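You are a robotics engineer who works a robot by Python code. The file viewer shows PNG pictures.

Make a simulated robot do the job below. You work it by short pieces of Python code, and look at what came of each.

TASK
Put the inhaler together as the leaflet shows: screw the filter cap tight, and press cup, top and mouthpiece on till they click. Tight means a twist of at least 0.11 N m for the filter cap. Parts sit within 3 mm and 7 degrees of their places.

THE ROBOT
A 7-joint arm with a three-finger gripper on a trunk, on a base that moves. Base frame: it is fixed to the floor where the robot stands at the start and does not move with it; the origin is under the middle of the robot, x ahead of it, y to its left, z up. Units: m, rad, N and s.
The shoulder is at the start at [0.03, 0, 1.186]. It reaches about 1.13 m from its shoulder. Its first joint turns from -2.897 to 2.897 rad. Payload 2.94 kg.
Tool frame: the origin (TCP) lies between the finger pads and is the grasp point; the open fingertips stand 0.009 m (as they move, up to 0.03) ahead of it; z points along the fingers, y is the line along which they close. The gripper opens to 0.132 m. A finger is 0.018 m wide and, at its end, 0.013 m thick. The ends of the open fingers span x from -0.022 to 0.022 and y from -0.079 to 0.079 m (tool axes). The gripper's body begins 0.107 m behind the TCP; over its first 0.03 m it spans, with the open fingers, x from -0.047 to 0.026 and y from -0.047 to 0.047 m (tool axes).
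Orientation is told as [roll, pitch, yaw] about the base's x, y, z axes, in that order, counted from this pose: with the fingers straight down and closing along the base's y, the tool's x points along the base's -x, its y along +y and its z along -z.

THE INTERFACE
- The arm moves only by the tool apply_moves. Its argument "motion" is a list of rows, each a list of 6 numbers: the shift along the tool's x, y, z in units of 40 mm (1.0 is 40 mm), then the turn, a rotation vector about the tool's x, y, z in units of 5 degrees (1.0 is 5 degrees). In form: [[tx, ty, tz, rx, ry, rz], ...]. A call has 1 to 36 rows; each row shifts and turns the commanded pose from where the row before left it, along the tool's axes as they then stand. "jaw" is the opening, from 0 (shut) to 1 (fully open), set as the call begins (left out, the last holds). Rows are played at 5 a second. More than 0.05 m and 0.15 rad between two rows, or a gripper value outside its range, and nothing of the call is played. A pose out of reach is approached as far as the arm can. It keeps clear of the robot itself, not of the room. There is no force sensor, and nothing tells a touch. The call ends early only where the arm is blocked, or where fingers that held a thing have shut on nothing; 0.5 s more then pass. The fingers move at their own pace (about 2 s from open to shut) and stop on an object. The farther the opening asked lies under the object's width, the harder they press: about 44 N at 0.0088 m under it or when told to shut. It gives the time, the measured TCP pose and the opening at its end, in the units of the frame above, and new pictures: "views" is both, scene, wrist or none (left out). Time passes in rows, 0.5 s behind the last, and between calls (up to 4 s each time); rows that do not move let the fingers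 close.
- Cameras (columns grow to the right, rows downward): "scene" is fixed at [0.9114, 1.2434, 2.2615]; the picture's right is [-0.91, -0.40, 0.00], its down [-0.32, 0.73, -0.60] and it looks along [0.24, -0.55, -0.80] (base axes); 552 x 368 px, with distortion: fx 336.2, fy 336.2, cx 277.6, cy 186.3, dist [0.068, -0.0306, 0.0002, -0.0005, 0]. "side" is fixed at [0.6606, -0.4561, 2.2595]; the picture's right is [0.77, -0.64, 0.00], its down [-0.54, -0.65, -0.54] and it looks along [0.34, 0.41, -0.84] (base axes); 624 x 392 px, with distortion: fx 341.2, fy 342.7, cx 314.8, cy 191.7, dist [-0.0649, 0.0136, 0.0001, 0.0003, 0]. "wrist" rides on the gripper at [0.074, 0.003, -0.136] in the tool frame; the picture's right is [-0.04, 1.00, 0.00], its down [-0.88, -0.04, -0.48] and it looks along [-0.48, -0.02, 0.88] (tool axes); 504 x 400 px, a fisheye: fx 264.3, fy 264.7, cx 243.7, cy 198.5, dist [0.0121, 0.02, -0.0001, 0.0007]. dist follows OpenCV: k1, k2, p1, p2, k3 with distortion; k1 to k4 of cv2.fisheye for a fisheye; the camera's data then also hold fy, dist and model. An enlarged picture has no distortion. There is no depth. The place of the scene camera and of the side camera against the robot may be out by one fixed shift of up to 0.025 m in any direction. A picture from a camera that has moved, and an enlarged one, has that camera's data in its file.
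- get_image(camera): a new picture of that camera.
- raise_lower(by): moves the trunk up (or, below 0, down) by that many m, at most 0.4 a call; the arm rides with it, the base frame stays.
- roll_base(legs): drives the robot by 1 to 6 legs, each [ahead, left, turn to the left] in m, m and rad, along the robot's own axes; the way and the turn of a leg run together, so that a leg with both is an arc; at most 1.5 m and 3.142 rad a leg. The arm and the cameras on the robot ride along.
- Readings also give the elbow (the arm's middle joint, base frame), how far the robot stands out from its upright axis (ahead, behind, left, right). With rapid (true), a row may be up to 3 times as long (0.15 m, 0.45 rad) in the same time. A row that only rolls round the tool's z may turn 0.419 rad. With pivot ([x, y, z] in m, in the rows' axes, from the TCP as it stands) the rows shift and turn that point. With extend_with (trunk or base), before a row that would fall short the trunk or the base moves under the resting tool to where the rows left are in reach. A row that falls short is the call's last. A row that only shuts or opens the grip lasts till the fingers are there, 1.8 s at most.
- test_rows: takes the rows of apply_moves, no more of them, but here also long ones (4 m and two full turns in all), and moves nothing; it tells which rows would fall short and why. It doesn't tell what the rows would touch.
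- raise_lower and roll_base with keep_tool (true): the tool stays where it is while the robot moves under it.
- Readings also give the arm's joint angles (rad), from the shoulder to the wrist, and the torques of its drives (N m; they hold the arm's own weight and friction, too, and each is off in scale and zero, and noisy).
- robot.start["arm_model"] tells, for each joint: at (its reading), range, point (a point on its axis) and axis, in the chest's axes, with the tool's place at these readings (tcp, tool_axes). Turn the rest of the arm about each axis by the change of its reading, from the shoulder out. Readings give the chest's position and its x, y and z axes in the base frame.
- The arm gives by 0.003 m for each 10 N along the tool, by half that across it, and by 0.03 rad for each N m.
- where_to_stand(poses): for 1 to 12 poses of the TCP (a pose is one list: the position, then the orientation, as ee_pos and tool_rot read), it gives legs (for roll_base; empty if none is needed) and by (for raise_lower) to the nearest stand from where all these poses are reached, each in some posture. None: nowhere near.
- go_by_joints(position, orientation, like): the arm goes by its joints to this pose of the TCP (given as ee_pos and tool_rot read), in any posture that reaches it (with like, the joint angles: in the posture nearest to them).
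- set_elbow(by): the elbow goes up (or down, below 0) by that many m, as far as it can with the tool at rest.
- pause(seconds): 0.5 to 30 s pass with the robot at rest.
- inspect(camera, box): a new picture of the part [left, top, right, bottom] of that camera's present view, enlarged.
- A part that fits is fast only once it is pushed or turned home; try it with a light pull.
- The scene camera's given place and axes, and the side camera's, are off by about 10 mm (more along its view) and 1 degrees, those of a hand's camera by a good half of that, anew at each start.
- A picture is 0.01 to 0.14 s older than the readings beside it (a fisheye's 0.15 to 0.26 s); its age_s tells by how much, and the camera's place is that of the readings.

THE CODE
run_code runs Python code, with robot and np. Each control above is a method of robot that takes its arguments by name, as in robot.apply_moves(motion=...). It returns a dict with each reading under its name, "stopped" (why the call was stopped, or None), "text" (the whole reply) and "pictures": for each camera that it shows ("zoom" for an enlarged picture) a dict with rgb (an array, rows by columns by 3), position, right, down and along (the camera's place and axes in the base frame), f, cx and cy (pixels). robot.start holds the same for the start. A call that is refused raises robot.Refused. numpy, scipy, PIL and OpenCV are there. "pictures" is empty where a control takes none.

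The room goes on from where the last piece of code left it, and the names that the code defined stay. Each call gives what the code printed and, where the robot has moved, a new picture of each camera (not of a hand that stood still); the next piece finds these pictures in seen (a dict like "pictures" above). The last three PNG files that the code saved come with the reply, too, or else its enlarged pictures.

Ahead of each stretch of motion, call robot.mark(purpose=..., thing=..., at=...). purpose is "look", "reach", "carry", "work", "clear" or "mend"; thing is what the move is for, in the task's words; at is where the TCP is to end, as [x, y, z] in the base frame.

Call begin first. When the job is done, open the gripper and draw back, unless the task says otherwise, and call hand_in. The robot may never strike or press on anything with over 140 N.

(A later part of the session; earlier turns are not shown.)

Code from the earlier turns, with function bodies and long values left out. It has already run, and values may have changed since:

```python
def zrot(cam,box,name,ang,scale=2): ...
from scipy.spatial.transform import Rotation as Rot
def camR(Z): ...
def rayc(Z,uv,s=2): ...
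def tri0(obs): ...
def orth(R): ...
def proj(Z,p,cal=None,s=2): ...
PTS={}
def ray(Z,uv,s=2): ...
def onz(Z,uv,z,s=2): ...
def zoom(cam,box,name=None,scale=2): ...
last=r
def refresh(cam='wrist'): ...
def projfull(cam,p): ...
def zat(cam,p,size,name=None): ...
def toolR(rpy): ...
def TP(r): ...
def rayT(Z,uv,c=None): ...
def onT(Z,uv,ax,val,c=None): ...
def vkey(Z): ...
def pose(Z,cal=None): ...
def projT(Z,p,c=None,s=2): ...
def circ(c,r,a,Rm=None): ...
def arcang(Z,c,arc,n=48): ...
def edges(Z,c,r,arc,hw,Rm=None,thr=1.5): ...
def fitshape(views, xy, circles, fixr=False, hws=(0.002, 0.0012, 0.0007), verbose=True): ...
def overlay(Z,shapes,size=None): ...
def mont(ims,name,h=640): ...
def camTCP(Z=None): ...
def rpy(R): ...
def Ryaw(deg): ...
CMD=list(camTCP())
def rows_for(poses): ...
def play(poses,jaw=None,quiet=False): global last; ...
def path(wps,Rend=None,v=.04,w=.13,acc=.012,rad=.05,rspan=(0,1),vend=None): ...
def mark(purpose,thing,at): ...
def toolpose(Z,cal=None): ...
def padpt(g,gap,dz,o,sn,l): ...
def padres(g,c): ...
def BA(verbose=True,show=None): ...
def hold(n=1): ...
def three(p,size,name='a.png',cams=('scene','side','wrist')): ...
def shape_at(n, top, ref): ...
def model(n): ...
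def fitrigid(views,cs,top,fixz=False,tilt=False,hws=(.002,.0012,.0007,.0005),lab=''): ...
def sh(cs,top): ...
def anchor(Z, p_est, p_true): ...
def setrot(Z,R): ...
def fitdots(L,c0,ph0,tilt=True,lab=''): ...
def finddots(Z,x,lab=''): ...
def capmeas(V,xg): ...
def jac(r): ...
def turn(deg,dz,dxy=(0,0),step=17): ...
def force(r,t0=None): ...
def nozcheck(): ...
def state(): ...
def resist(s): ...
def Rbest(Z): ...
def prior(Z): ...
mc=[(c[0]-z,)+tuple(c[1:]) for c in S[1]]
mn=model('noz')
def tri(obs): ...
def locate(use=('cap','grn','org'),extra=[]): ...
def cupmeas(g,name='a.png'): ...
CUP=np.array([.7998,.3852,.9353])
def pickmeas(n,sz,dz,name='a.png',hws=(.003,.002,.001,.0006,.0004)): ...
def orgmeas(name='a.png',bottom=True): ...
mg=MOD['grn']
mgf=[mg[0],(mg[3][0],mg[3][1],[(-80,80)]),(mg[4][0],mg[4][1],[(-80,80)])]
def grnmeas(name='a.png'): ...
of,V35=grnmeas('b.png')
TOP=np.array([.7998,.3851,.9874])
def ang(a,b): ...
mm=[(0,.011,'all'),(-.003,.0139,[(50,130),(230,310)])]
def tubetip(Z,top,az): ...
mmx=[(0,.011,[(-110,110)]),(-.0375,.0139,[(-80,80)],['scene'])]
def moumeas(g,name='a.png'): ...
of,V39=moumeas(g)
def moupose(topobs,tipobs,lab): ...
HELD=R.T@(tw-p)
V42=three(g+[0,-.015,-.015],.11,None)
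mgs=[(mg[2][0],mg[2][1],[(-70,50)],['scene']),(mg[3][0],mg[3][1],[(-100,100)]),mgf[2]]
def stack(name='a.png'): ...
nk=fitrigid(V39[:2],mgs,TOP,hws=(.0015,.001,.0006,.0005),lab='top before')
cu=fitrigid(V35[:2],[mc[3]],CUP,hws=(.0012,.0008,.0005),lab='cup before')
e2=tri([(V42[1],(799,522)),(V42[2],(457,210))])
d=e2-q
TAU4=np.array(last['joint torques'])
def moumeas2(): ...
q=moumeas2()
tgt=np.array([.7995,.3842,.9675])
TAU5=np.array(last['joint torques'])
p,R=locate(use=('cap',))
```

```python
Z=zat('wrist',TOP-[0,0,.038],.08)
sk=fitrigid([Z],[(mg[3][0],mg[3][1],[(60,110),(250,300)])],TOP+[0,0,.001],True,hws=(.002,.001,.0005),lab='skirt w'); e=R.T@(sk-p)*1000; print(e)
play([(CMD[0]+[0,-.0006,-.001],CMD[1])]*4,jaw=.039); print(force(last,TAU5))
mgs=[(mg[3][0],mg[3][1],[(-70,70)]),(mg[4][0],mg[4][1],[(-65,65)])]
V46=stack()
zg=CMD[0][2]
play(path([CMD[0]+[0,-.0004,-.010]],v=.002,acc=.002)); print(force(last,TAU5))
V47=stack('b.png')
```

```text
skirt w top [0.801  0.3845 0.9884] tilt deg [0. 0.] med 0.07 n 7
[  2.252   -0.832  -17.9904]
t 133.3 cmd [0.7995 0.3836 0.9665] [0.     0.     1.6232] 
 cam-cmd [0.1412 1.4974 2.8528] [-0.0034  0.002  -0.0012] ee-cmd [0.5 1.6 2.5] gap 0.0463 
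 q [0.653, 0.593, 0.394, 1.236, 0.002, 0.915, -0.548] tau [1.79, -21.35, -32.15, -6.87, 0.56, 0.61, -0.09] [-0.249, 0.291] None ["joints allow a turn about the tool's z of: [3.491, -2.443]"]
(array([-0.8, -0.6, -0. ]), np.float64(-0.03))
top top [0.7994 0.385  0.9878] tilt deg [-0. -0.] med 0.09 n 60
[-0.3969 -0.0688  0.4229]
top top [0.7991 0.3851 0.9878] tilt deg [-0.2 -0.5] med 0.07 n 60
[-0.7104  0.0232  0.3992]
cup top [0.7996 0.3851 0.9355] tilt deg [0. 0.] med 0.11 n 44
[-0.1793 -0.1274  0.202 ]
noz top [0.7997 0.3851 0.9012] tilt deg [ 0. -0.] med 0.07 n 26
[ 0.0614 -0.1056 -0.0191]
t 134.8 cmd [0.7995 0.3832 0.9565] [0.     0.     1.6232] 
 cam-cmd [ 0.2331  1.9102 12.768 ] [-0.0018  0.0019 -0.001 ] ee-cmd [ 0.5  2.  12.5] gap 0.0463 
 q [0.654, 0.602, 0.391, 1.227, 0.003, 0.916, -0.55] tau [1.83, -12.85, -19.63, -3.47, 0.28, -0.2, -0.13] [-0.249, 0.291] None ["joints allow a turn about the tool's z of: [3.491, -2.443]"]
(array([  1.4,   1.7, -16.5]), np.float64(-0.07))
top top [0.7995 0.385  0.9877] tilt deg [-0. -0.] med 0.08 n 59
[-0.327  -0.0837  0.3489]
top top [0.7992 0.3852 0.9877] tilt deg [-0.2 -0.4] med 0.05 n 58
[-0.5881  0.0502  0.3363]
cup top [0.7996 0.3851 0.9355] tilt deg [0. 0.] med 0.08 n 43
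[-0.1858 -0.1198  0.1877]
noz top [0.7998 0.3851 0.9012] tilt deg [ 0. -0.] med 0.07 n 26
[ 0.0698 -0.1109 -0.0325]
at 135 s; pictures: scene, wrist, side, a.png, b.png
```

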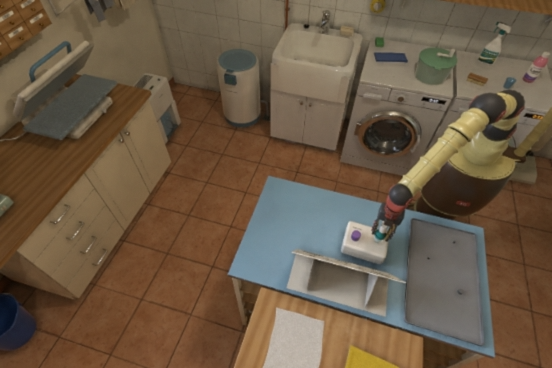

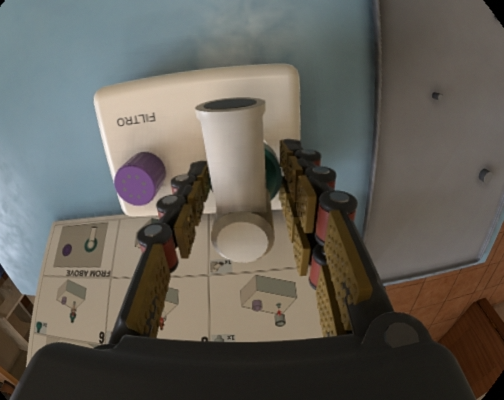

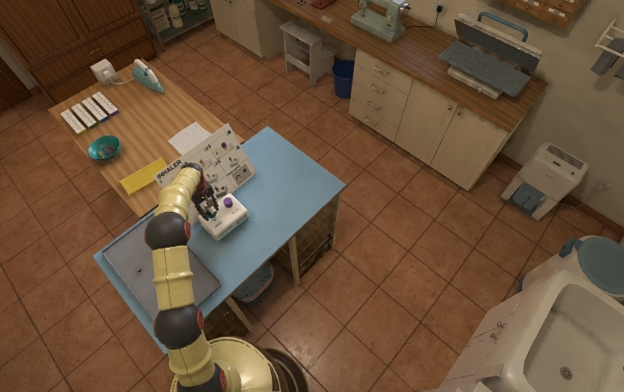

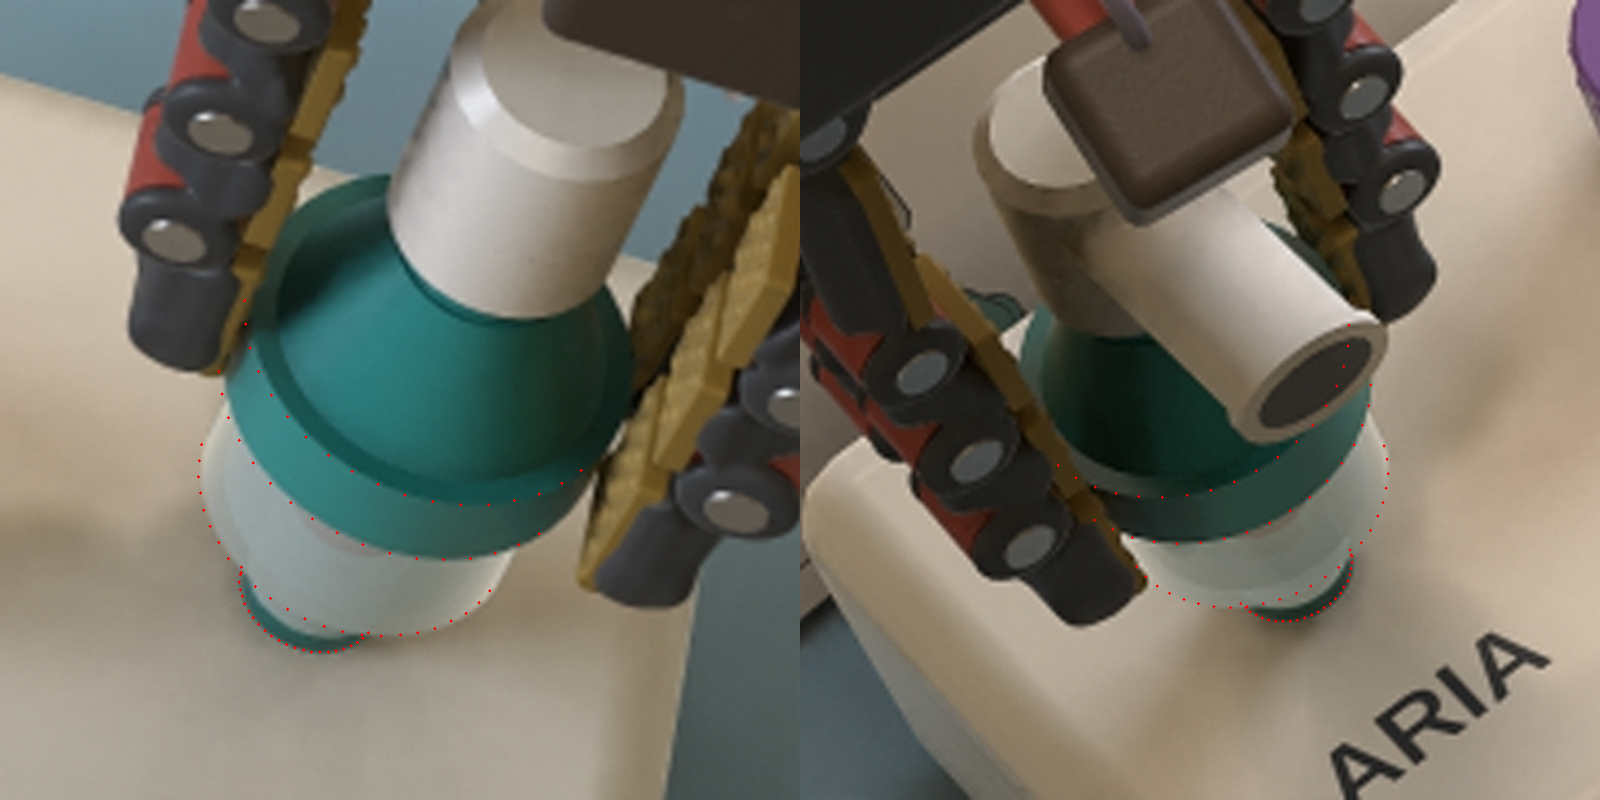

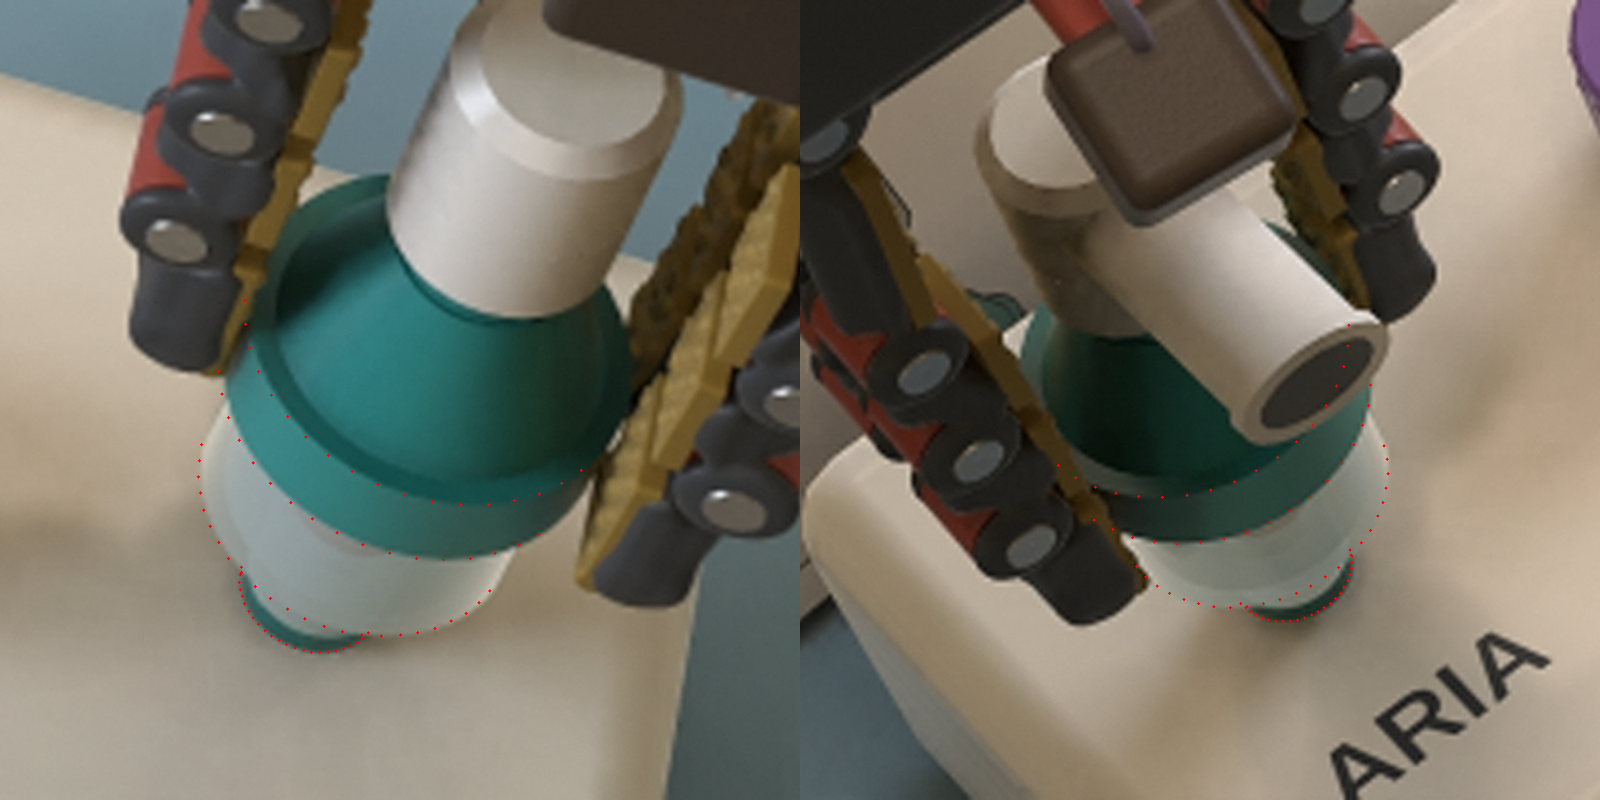

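```python
play(path([np.array([.7996,.3836,zg+.003])],v=.005,acc=.004)); print(force(last,TAU5))
V48=stack('b.png')
```

```text
t 135.9 cmd [0.7996 0.3836 0.9695] [0.     0.     1.6232] 
 cam-cmd [ 0.1115  1.6419 -0.1761] [-0.0038  0.0029 -0.0012] ee-cmd [ 0.5  1.6 -0.5] gap 0.0463 
 q [0.654, 0.592, 0.394, 1.237, 0.003, 0.915, -0.55] tau [1.81, -23.32, -36.76, -8.27, 0.1, 0.35, -0.13] [-0.249, 0.291] None ["joints allow a turn about the tool's z of: [3.491, -2.443]"]
(array([ 1. , -0.5,  4. ]), np.float64(-0.07))
top top [0.7995 0.3851 0.9878] tilt deg [-0. -0.] med 0.06 n 61
[-0.2684  0.0086  0.4071]
top top [0.7995 0.3853 0.9878] tilt deg [-0.3 -0.1] med 0.05 n 60
[-0.3304  0.1656  0.4024]
cup top [0.7996 0.3851 0.9355] tilt deg [0. 0.] med 0.09 n 42
[-0.1716 -0.1226  0.174 ]
noz top [0.7998 0.3851 0.9012] tilt deg [ 0. -0.] med 0.07 n 26
[ 0.0697 -0.0983 -0.0241]
at 136 s; pictures: scene, wrist, side, b.png
```

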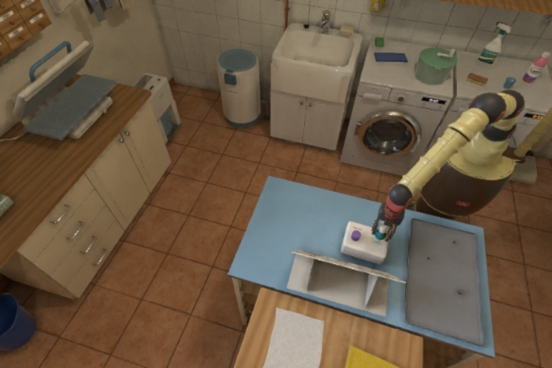

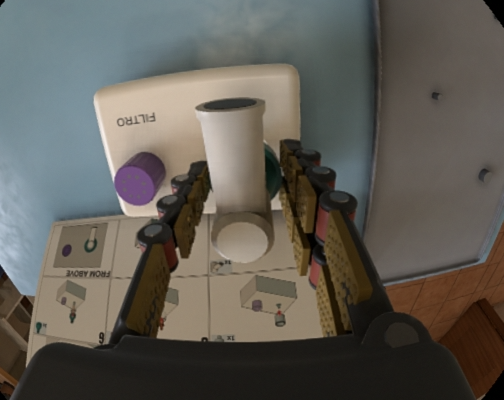

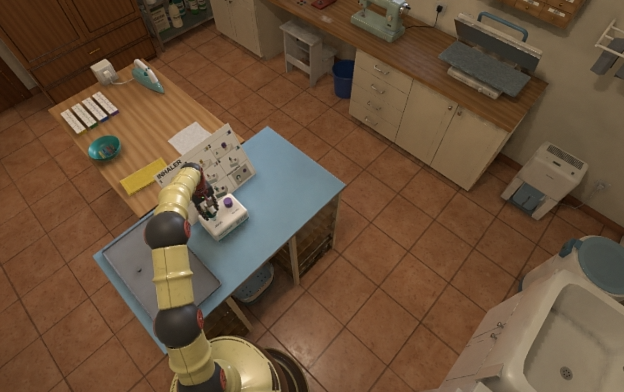

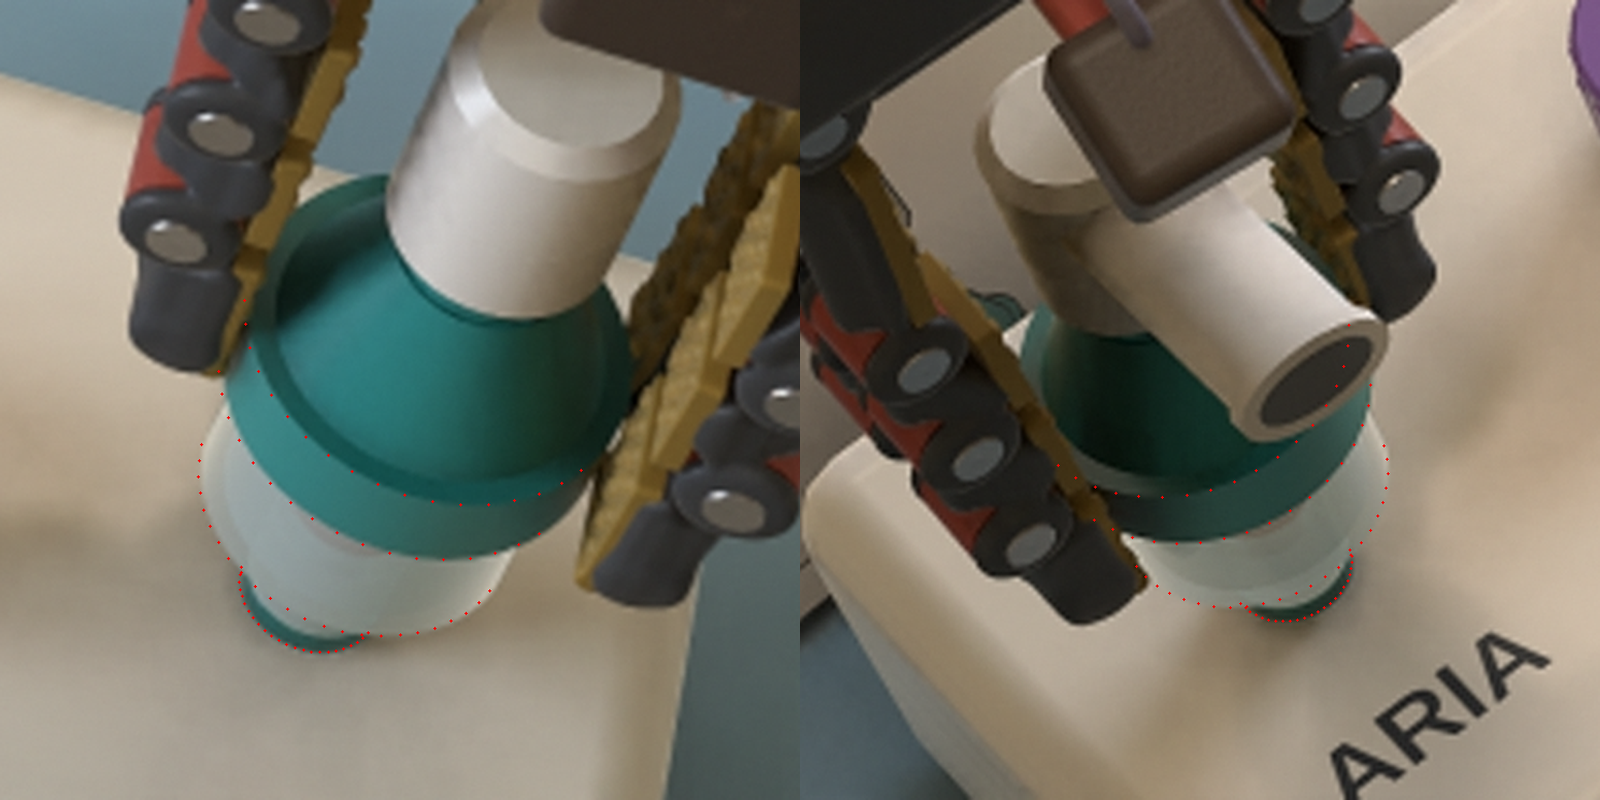

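```python
mark('reach','mouthpiece',[.7998,.385,1.019])
play(hold(),jaw=.055,quiet=True)
play(path([np.array([.8000,.3836,1.017])],Ryaw(95),v=.016,acc=.008))
TAU6=np.array(last['joint torques'])
refresh(); p,R=locate(use=('cap',))
V49=three(TOP+[0,-.012,.012],.11,None)
q=fitrigid(V49[:2],mmx+[(-.003,.0139,[(-70,70)],['scene'])],TOP+[0,0,.027],tilt=True,hws=(.002,.001,.0006,.0005),lab='mou'); print((q-TOP)*1000)
Z=zat('wrist',q,.05); qw=fitrigid([Z],mm,q,True,hws=(.002,.001,.0005),lab='mou w'); print((qw-TOP)*1000,'in tool',R.T@(qw-p)*1000)
Zt=zat('wrist',q+[0,-.04,0],.08); c,t=tubetip(Zt,qw,np.radians(-85)); print('tube heading',ang(qw,t),c)
mont([overlay(Z_,[sh(mmx,q)]) for Z_ in V49[:2]]+[overlay(Z,[sh(mm,qw)])],'a.png'); overlay(Zt,[]).save('b.png')
```

```text
t 138.2 cmd [0.8    0.3836 1.017 ] [0.     0.     1.6581] 
 cam-cmd [1.5226 1.1178 1.8988] [-0.0042  0.0031 -0.0042] ee-cmd [2.  2.  2.4] gap 0.0544 
 q [0.656, 0.552, 0.36, 1.23, 0.003, 1.0, -0.585] tau [2.27, -20.96, -32.58, -7.01, 0.56, 0.45, -0.13] [-0.249, 0.291] None ["joints allow a turn about the tool's z of: [3.491, -2.269]"]
locate 1 res [-0.2  0.5  0.1  0.2  0.1  0.1  0.1  0.1] 
 tool-cmd [1.4561 2.1697 2.2897] [0.0029 0.0016 1.6562]
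mou top [0.7999 0.3848 1.0164] tilt deg [-1.7  1. ] med 0.08 n 78
[ 0.1326 -0.3261 29.0342]
mou w top [0.8011 0.3849 1.0164] tilt deg [-0.  0.] med 0.14 n 63
[ 1.2956 -0.1862 29.0342] in tool [0.8173 0.4239 2.8581]
tube heading -81.61945281611389 [391.3719 349.0895]
at 138 s; pictures: scene, wrist, side, a.png, b.png
```

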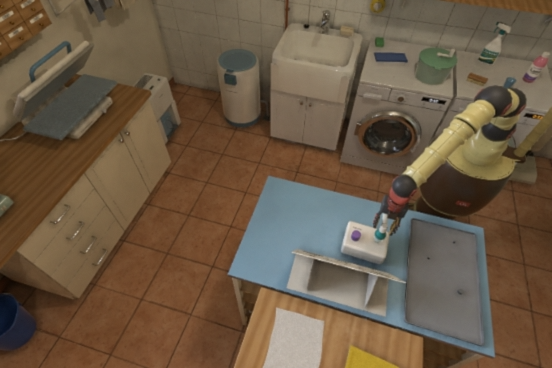

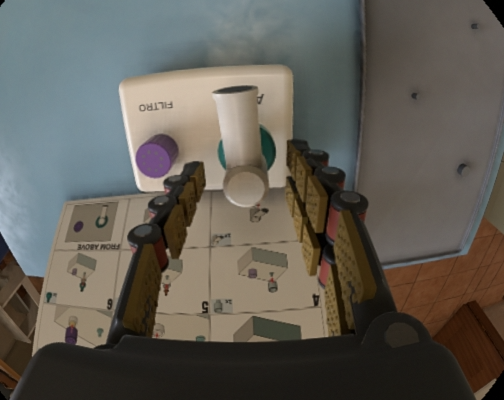

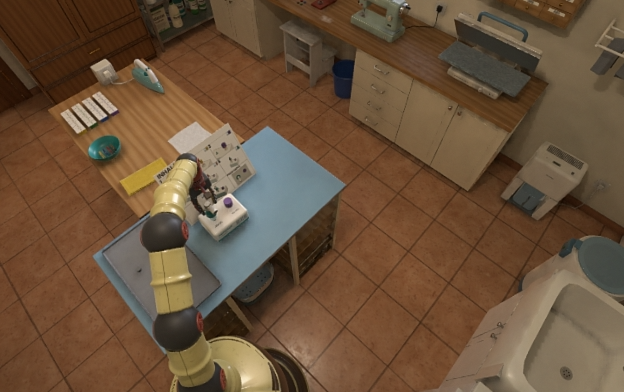

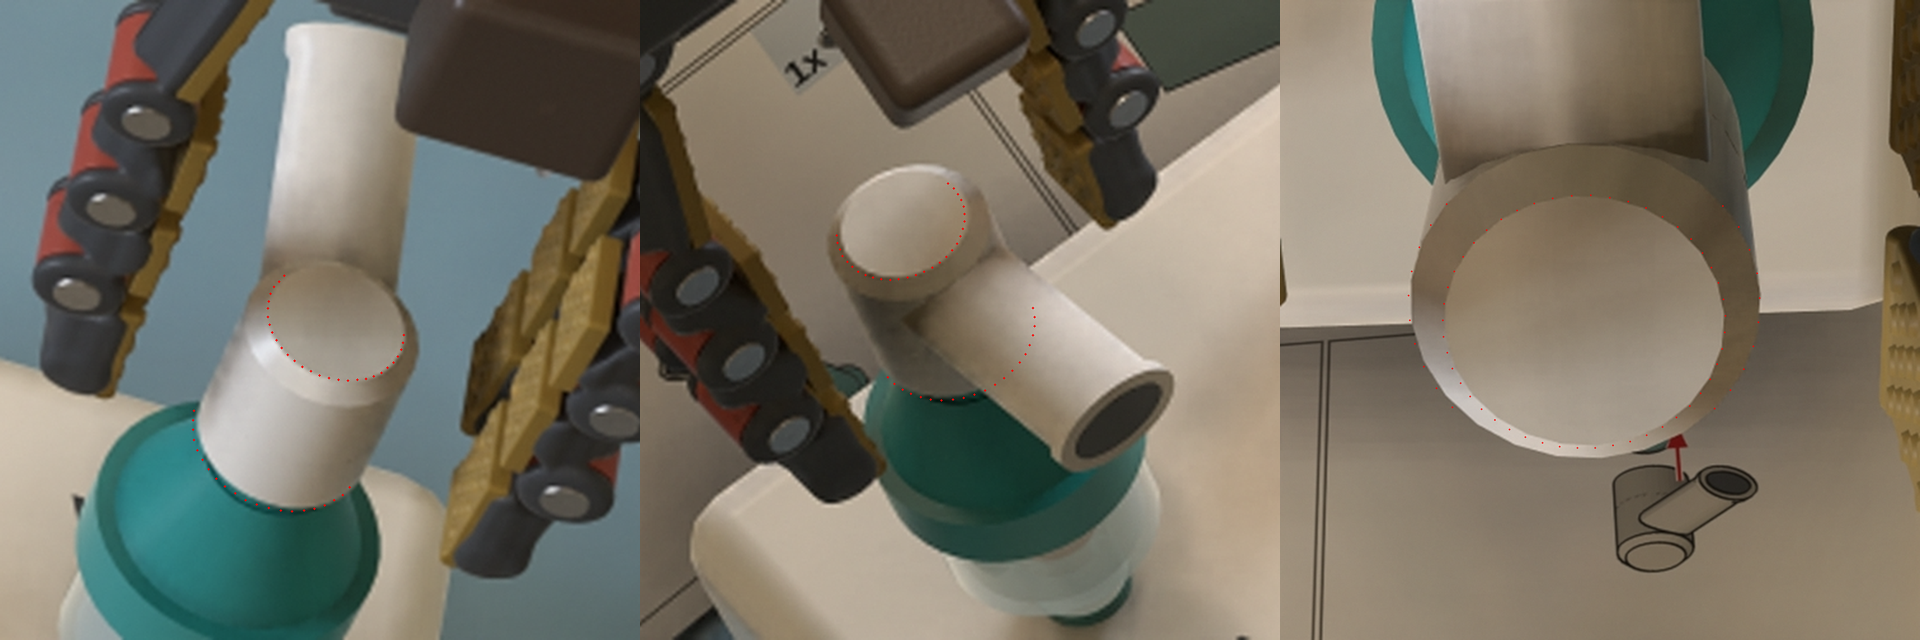

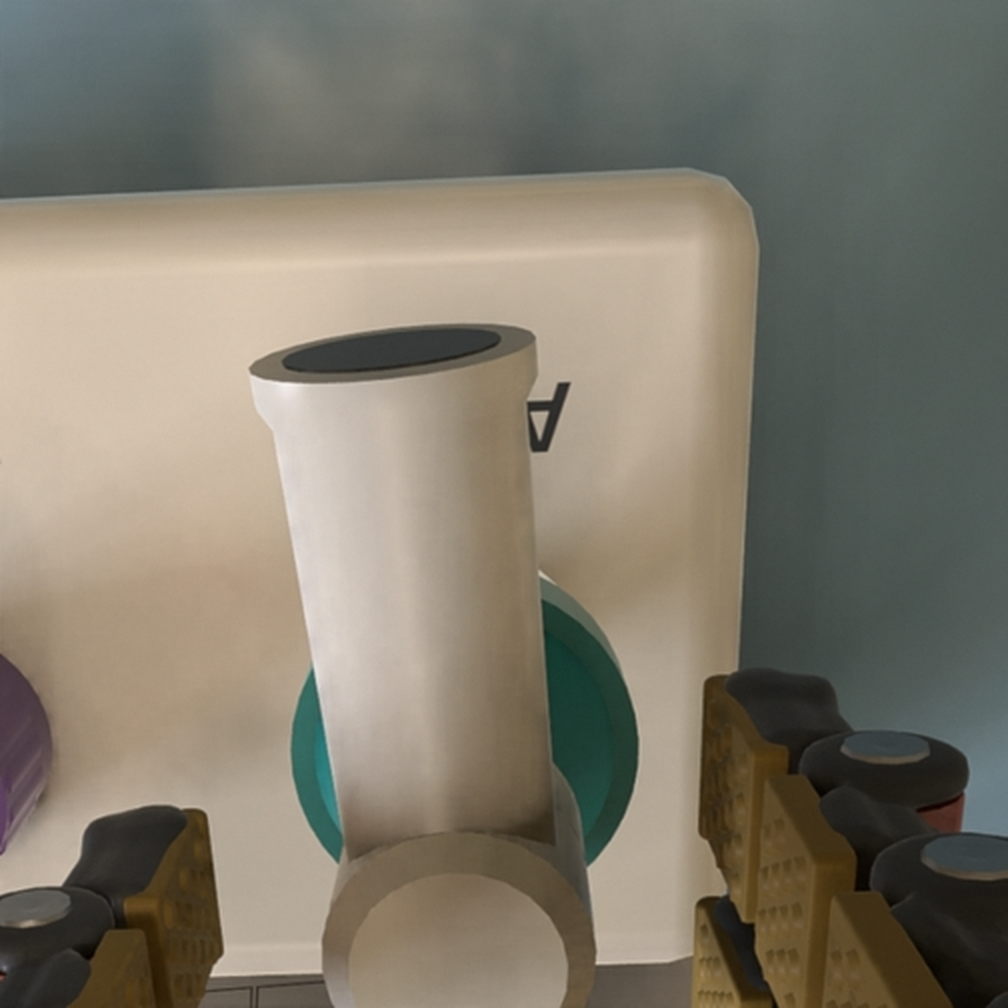

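```python
play([(CMD[0]+[-.0002,-.0006,0],CMD[1])]*5,jaw=.019); print(force(last,TAU6))
def moumeas3(g):
    refresh(); p,R=locate(use=('cap',))
    V=three(TOP+[0,-.0,.005],.11,None)
    q=fitrigid(V[:2],mmx+[(-.003,.0139,[(-70,70)],['scene'])],g,tilt=True,hws=(.002,.001,.0006,.0005),lab='mou'); print((q-TOP)*1000)
    Z=zat('wrist',q,.05); qw=fitrigid([Z],mm,q,True,hws=(.002,.001,.0005),lab='mou w'); print((qw-TOP)*1000,'in tool',R.T@(qw-p)*1000)
    Zt=zat('wrist',q+[0,-.04,0],.08); c,t=tubetip(Zt,qw,np.radians(-85)); h=ang(qw,t); print('tube heading',h,np.linalg.norm(t-qw))
    mont([overlay(Z_,[sh(mmx,q),sh(mgs,TOP)]) for Z_ in V[:2]]+[overlay(Zt,[])],'a.png'); return q,h
q,h=moumeas3(q)
mark('work','mouthpiece',[.7998,.385,1.016])
if abs(h+83)<5:
    play(path([CMD[0]+[0,0,-.004]],Rot.from_rotvec([0,0,np.radians(-85.4-h)]).as_matrix()@CMD[1],v=.0015,acc=.001,rspan=(0,.35))); print(force(last,TAU6))
    q,h=moumeas3(q-[0,0,.002])
```

```text
t 140.3 cmd [0.7998 0.383  1.017 ] [0.     0.     1.6581] 
 cam-cmd [0.7951 1.7102 2.106 ] [-0.0027  0.0014  0.0006] ee-cmd [1.8 1.6 3.7] gap 0.0274 
 q [0.654, 0.548, 0.361, 1.234, 0.0, 0.997, -0.586] tau [1.8, -21.0, -34.33, -7.55, 0.37, 0.42, -0.13] [-0.249, 0.291] None ["joints allow a turn about the tool's z of: [3.491, -2.269]"]
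(array([ 0.5, -0. ,  1.2]), np.float64(0.0))
locate 1 res [-0.1 -0.  -0.1 -0.   0.   0.   0.  -0. ] 
 tool-cmd [1.1607 1.5936 2.8312] [0.0006 0.0026 1.6586]
mou top [0.8003 0.3848 1.0163] tilt deg [-1.7  1.3] med 0.07 n 78
[ 0.5349 -0.2639 28.9011]
mou w top [0.8011 0.3851 1.0163] tilt deg [-0.  0.] med 0.1 n 66
[ 1.277   0.0358 28.9011] in tool [-0.539  -0.1656  3.5286]
tube heading -82.0293548007792 0.057216562107375295
t 141.6 cmd [0.7998 0.383  1.013 ] [0.     0.     1.5992] 
 cam-cmd [2.1476 0.0134 5.4746] [-0.0003  0.0034  0.0012] ee-cmd [1.2 2.2 6.4] gap 0.0274 
 q [0.656, 0.55, 0.363, 1.234, 0.005, 0.993, -0.531] tau [1.49, -18.44, -28.16, -6.22, 0.2, 0.3, -0.07] [-0.249, 0.291] None ["joints allow a turn about the tool's z of: [3.491, -2.443]"]
(array([ 1. ,  0.2, -4.7]), np.float64(0.06))
locate 1 res [-0.7  0.2 -0.2  0.   0.3  0.1  0.2  0. ] 
 tool-cmd [0.7894 1.3649 5.7214] [ 0.0026 -0.001   1.6008]
mou top [0.8002 0.3849 1.0146] tilt deg [-1.4  1.5] med 0.07 n 78
[ 0.4405 -0.176  27.2154]
mou w top [0.8007 0.3852 1.0146] tilt deg [-0.  0.] med 0.08 n 66
[ 0.9315  0.114  27.2154] in tool [-0.8402 -0.1782  4.1064]
tube heading -85.27396360262635 0.05746447192256443
at 142 s; pictures: scene, wrist, side, a.png
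```

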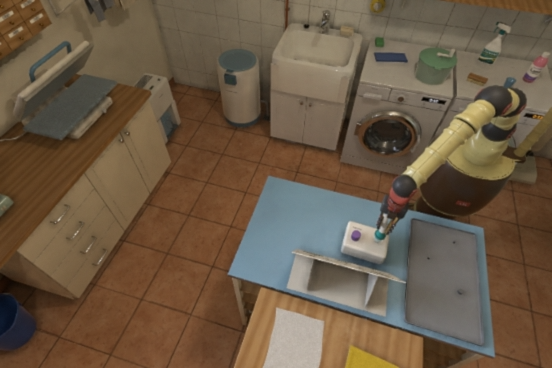

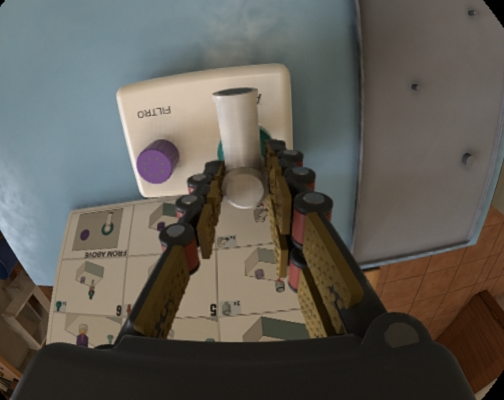

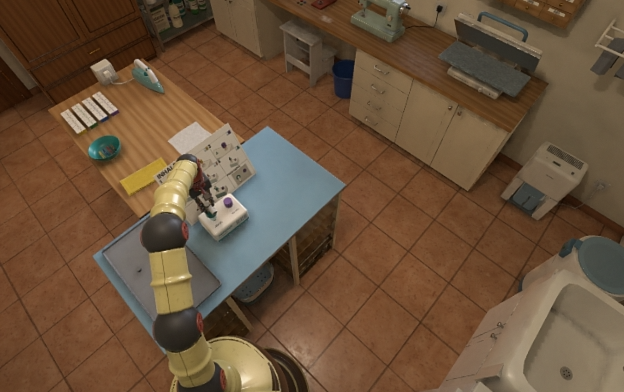

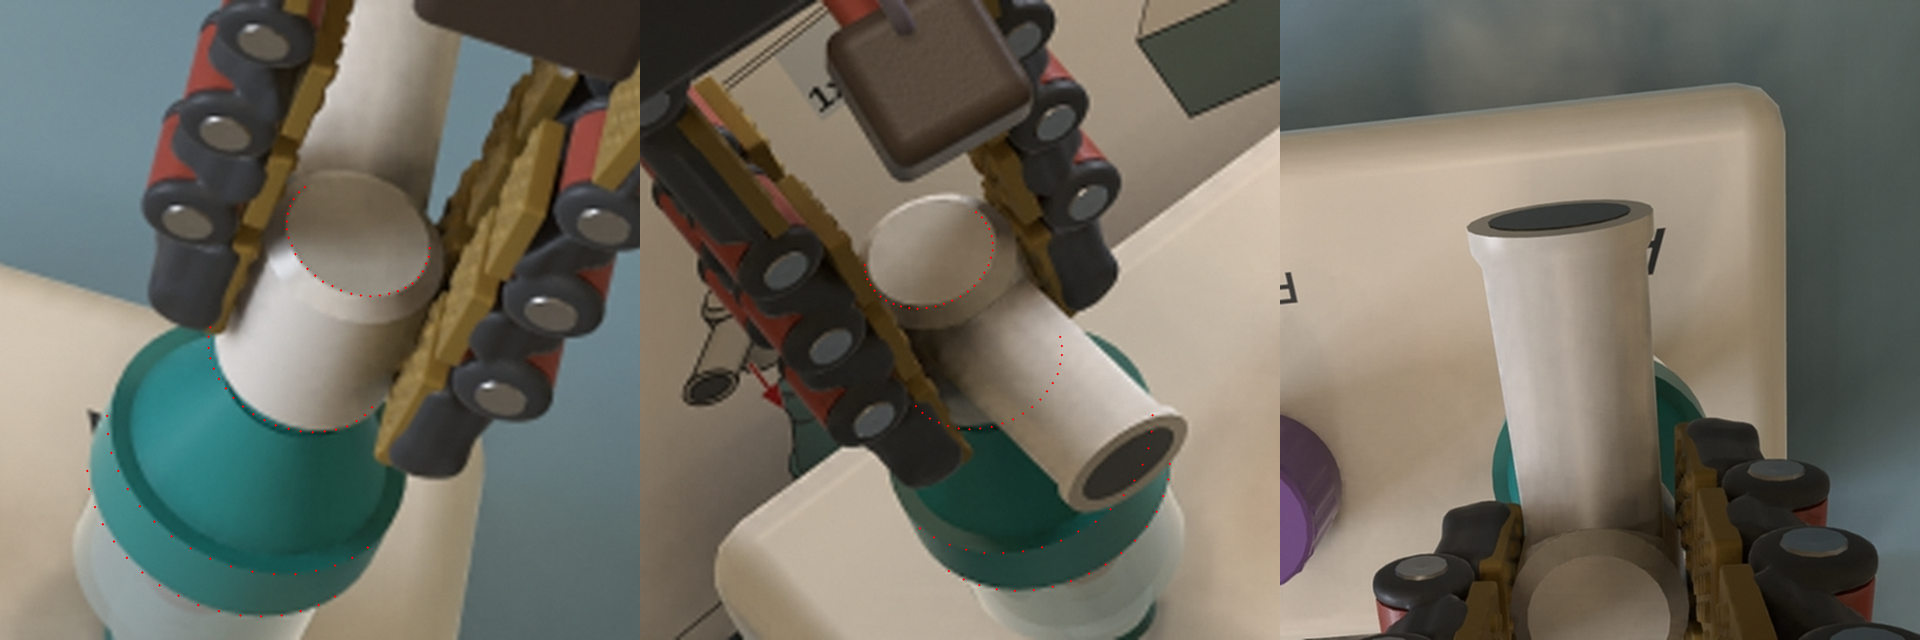

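```python
play(path([CMD[0]+[-.0003,-.0004,-.008]],v=.002,acc=.002)); print(force(last,TAU6))
q,h=moumeas3(q-[0,0,.001])
```

```text
t 143.1 cmd [0.7995 0.3826 1.005 ] [0.     0.     1.5992] 
 cam-cmd [1.7112 1.2218 8.0605] [ 0.0034 -0.0048  0.0004] ee-cmd [0.8 2.  8.2] gap 0.0274 
 q [0.653, 0.552, 0.368, 1.237, 0.0, 0.974, -0.524] tau [0.98, -14.96, -22.78, -4.18, 0.9, 0.38, -0.09] [-0.249, 0.291] None ["joints allow a turn about the tool's z of: [3.491, -2.443]"]
(array([ -1.2,   1.2, -11. ]), np.float64(0.04))
locate 1 res [-0.5  0.3 -0.1  0.1  0.2  0.1  0.1  0.1] 
 tool-cmd [0.5995 2.039  8.0606] [-0.0033 -0.003   1.5992]
mou top [0.8001 0.3834 1.0131] tilt deg [6.7 1. ] med 0.12 n 67
[ 0.3367 -1.6768 25.6629]
mou w top [0.8004 0.384  1.0131] tilt deg [ 0. -0.] med 0.16 n 56
[ 0.5733 -1.1342 25.6629] in tool [ 0.6808 -0.2546 -0.0034]
tube heading -85.63429561076475 0.056322389598530365
at 143 s; pictures: scene, wrist, side, a.png
```

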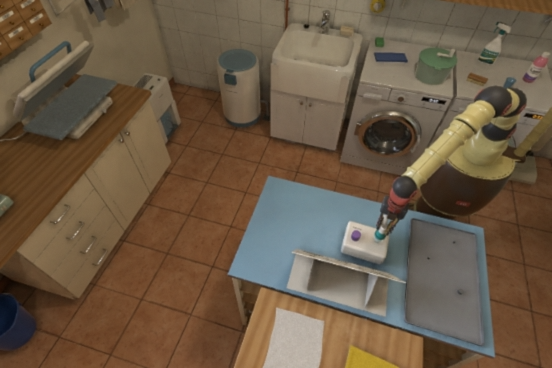

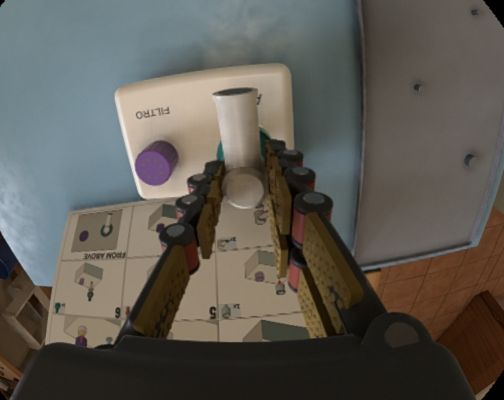

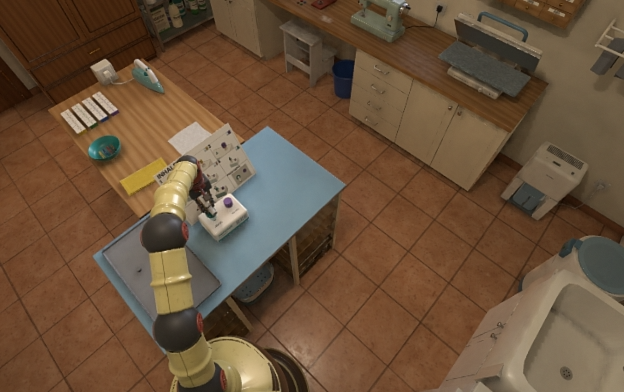

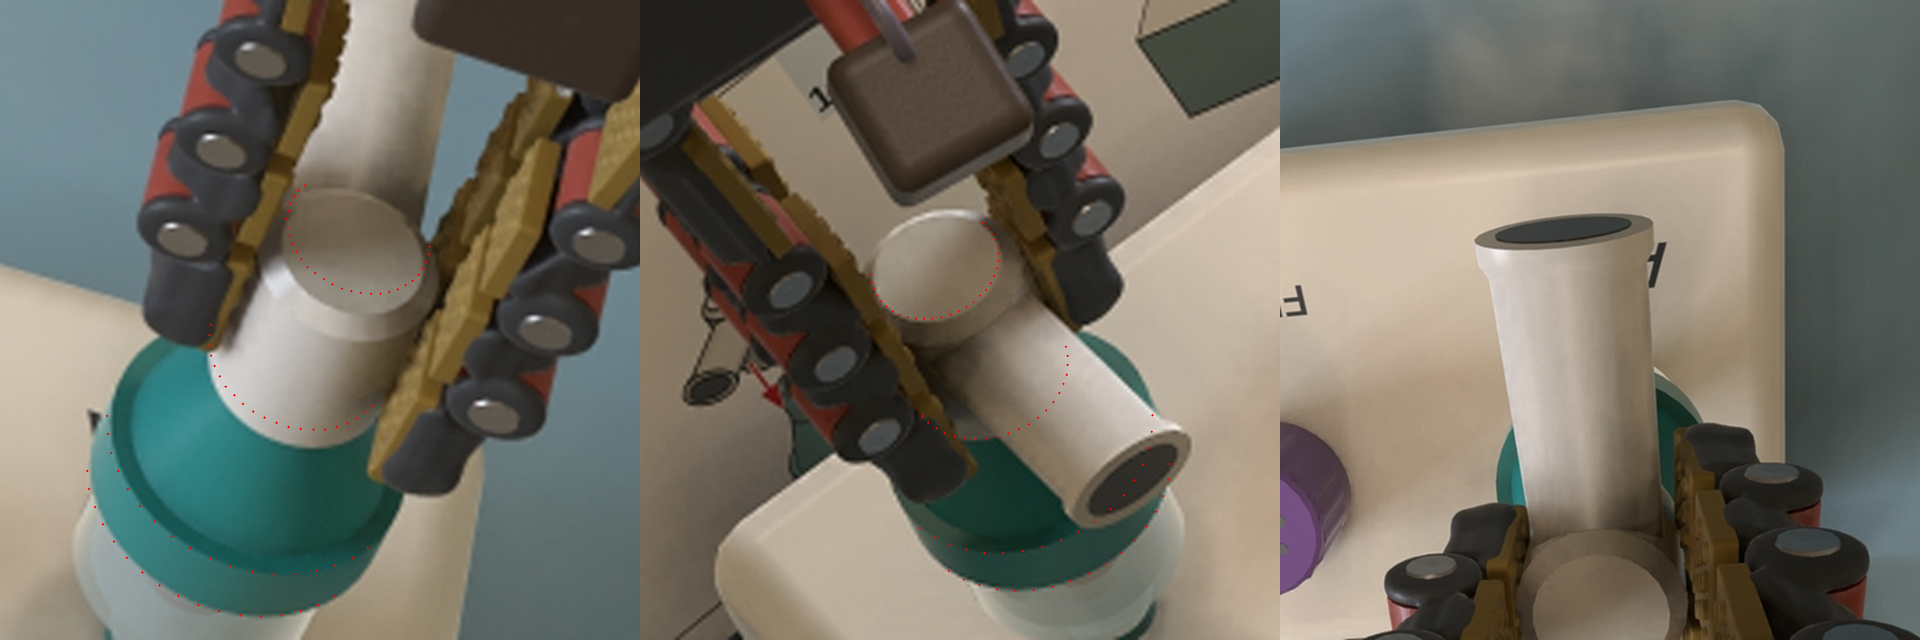

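```python
q,h=moumeas3(TOP+[0,0,.022])
play(path([CMD[0]+[0,-.0002,-.005]],v=.002,acc=.002)); print(force(last,TAU6))
q,h=moumeas3(q)
```

```text
locate 1 res [-0.5  0.3 -0.1  0.1  0.2  0.1  0.1  0.1] 
 tool-cmd [0.5989 2.0429 8.062 ] [-0.0033 -0.003   1.5992]
mou top [0.7998 0.385  1.0096] tilt deg [-1.3  1.1] med 0.06 n 77
[-0.0157 -0.0699 22.1769]
mou w top [0.8003 0.3852 1.0096] tilt deg [-0.  0.] med 0.1 n 65
[ 0.5059  0.108  22.1769] in tool [-0.5487 -0.2114  3.4875]
tube heading -85.5160138785725 0.0572051202621689
t 144.0 cmd [0.7995 0.3824 1.    ] [0.     0.     1.5992] 
 cam-cmd [-0.3766  1.1383 11.6444] [ 0.0072 -0.0037 -0.0003] ee-cmd [ 0.8  2.4 12.9] gap 0.0274 
 q [0.653, 0.555, 0.368, 1.234, 0.0, 0.974, -0.525] tau [0.87, -11.2, -18.35, -3.12, 1.08, -0.18, 0.02] [-0.249, 0.291] None ["joints allow a turn about the tool's z of: [3.491, -2.443]"]
(array([ -0.8,   3.4, -17.7]), np.float64(0.15))
locate 1 res [ 0.5  0.6  0.5  0.3 -0.3  0.  -0.1  0.2] 
 tool-cmd [ 0.9238  2.5137 12.8538] [-0.0038 -0.0048  1.5991]
mou top [0.7995 0.3851 1.0095] tilt deg [-1.4  0.5] med 0.06 n 81
[-0.2549  0.0042 22.068 ]
mou w top [0.8005 0.3856 1.0095] tilt deg [-0.  0.] med 0.11 n 67
[ 0.6894  0.4995 22.068 ] in tool [-0.6673 -0.0721  3.3894]
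tube heading -85.59043531440322 0.05718760688411742
at 144 s; pictures: scene, wrist, side, a.png
```

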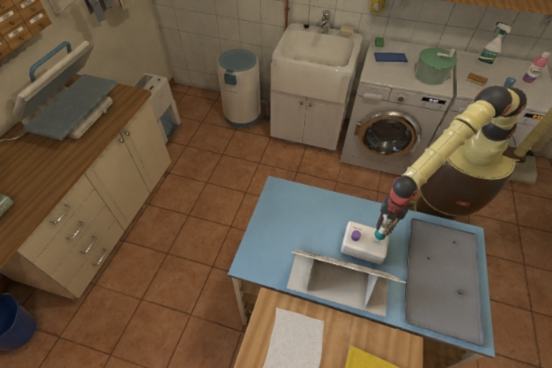

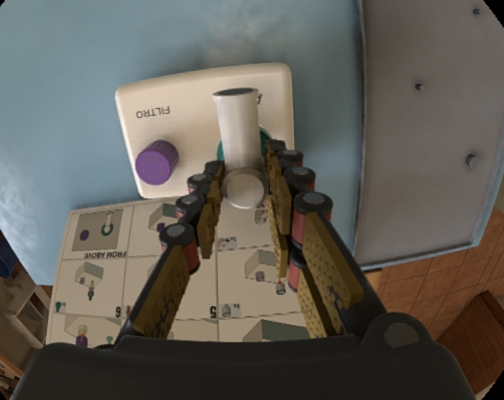

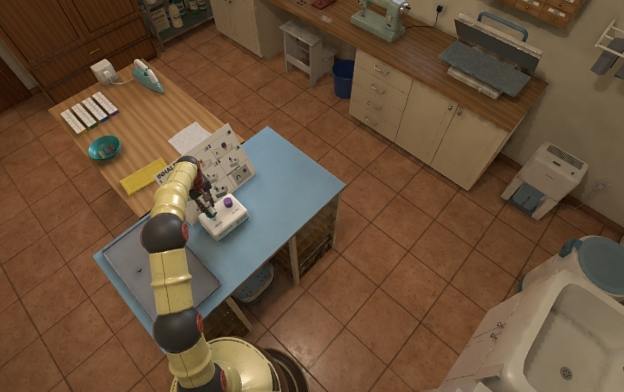

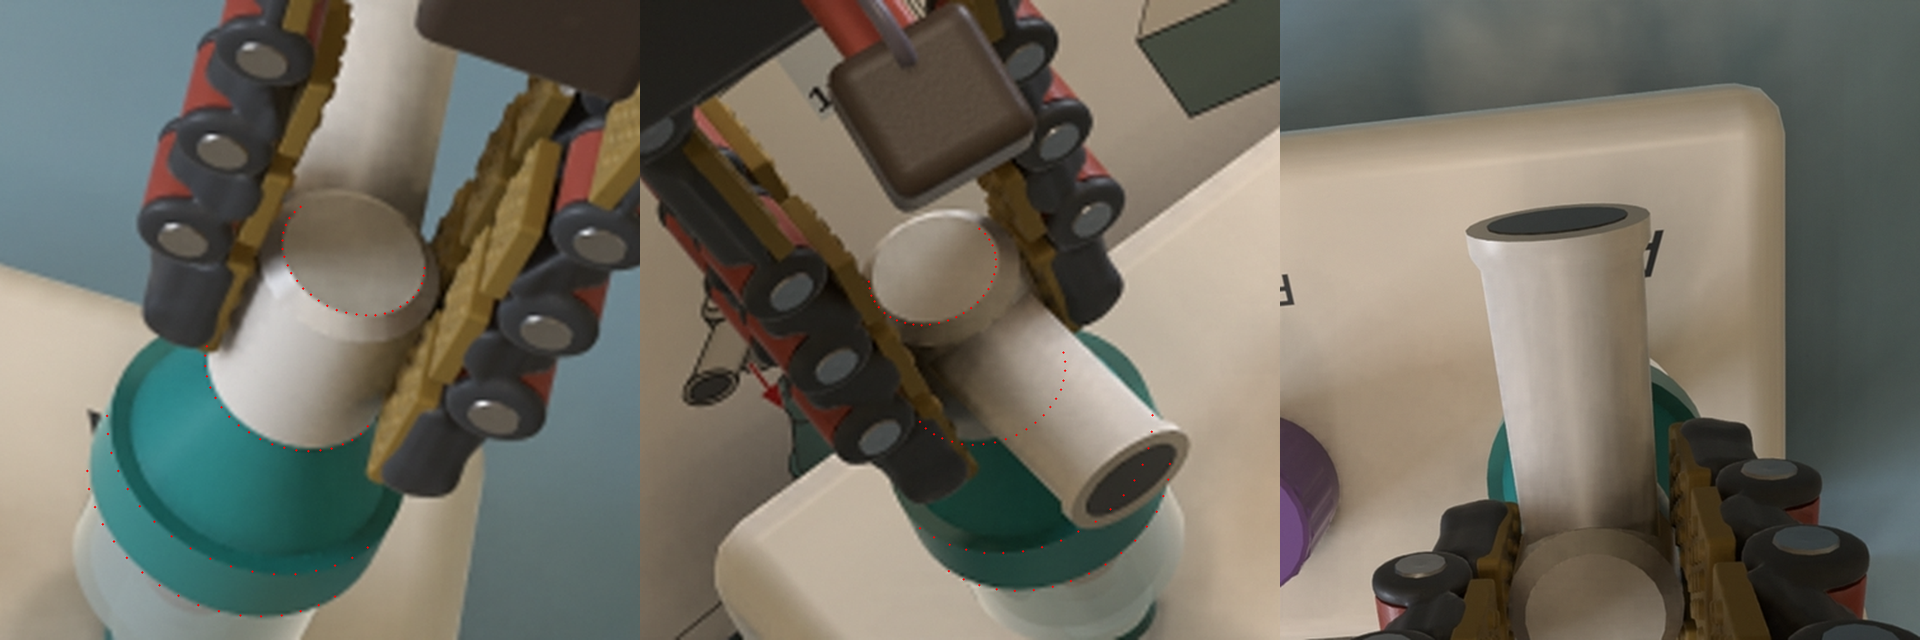

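```python
play(path([np.array([.7997,.3830,1.0134])],v=.005,acc=.004)); print(force(last,TAU6))
q,h=moumeas3(q); V50=stack('b.png')
```

```text
t 145.2 cmd [0.7997 0.383  1.0134] [0.     0.     1.5992] 
 cam-cmd [-0.9357  0.6977 -1.2316] [-0.0004  0.0001  0.0003] ee-cmd [ 0.6  1.7 -0.4] gap 0.0274 
 q [0.654, 0.546, 0.368, 1.241, 0.0, 0.977, -0.525] tau [1.32, -22.09, -34.62, -7.86, 0.74, 0.54, -0.12] [-0.249, 0.291] None ["joints allow a turn about the tool's z of: [3.491, -2.443]"]
(array([-1. ,  0.2,  2.6]), np.float64(0.01))
locate 1 res [ 0.5  0.5  0.4  0.2 -0.2  0.  -0.1  0.1] 
 tool-cmd [ 0.4327  1.7912 -0.3431] [-0.001  -0.0002  1.5993]
mou top [0.7994 0.3852 1.0096] tilt deg [-1.8  0.6] med 0.05 n 79
[-0.4466  0.0894 22.1977]
mou w top [0.8001 0.3856 1.0096] tilt deg [-0.  0.] med 0.12 n 68
[ 0.2726  0.4522 22.1976] in tool [-0.7617  0.0419  3.4594]
tube heading -85.6317764121832 0.05724986594230273
top top [0.7994 0.3851 0.9879] tilt deg [-0. -0.] med 0.07 n 61
[-0.4143 -0.0127  0.4716]
top top [0.799  0.3853 0.9879] tilt deg [-0.2 -0.6] med 0.08 n 61
[-0.8147  0.1619  0.5304]
cup top [0.7996 0.3851 0.9355] tilt deg [ 0. -0.] med 0.12 n 44
[-0.1584 -0.1314  0.234 ]
noz top [0.7997 0.3851 0.9012] tilt deg [ 0. -0.] med 0.05 n 26
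[ 0.0358 -0.1122 -0.0422]
at 145 s; pictures: scene, wrist, side, a.png, b.png
```

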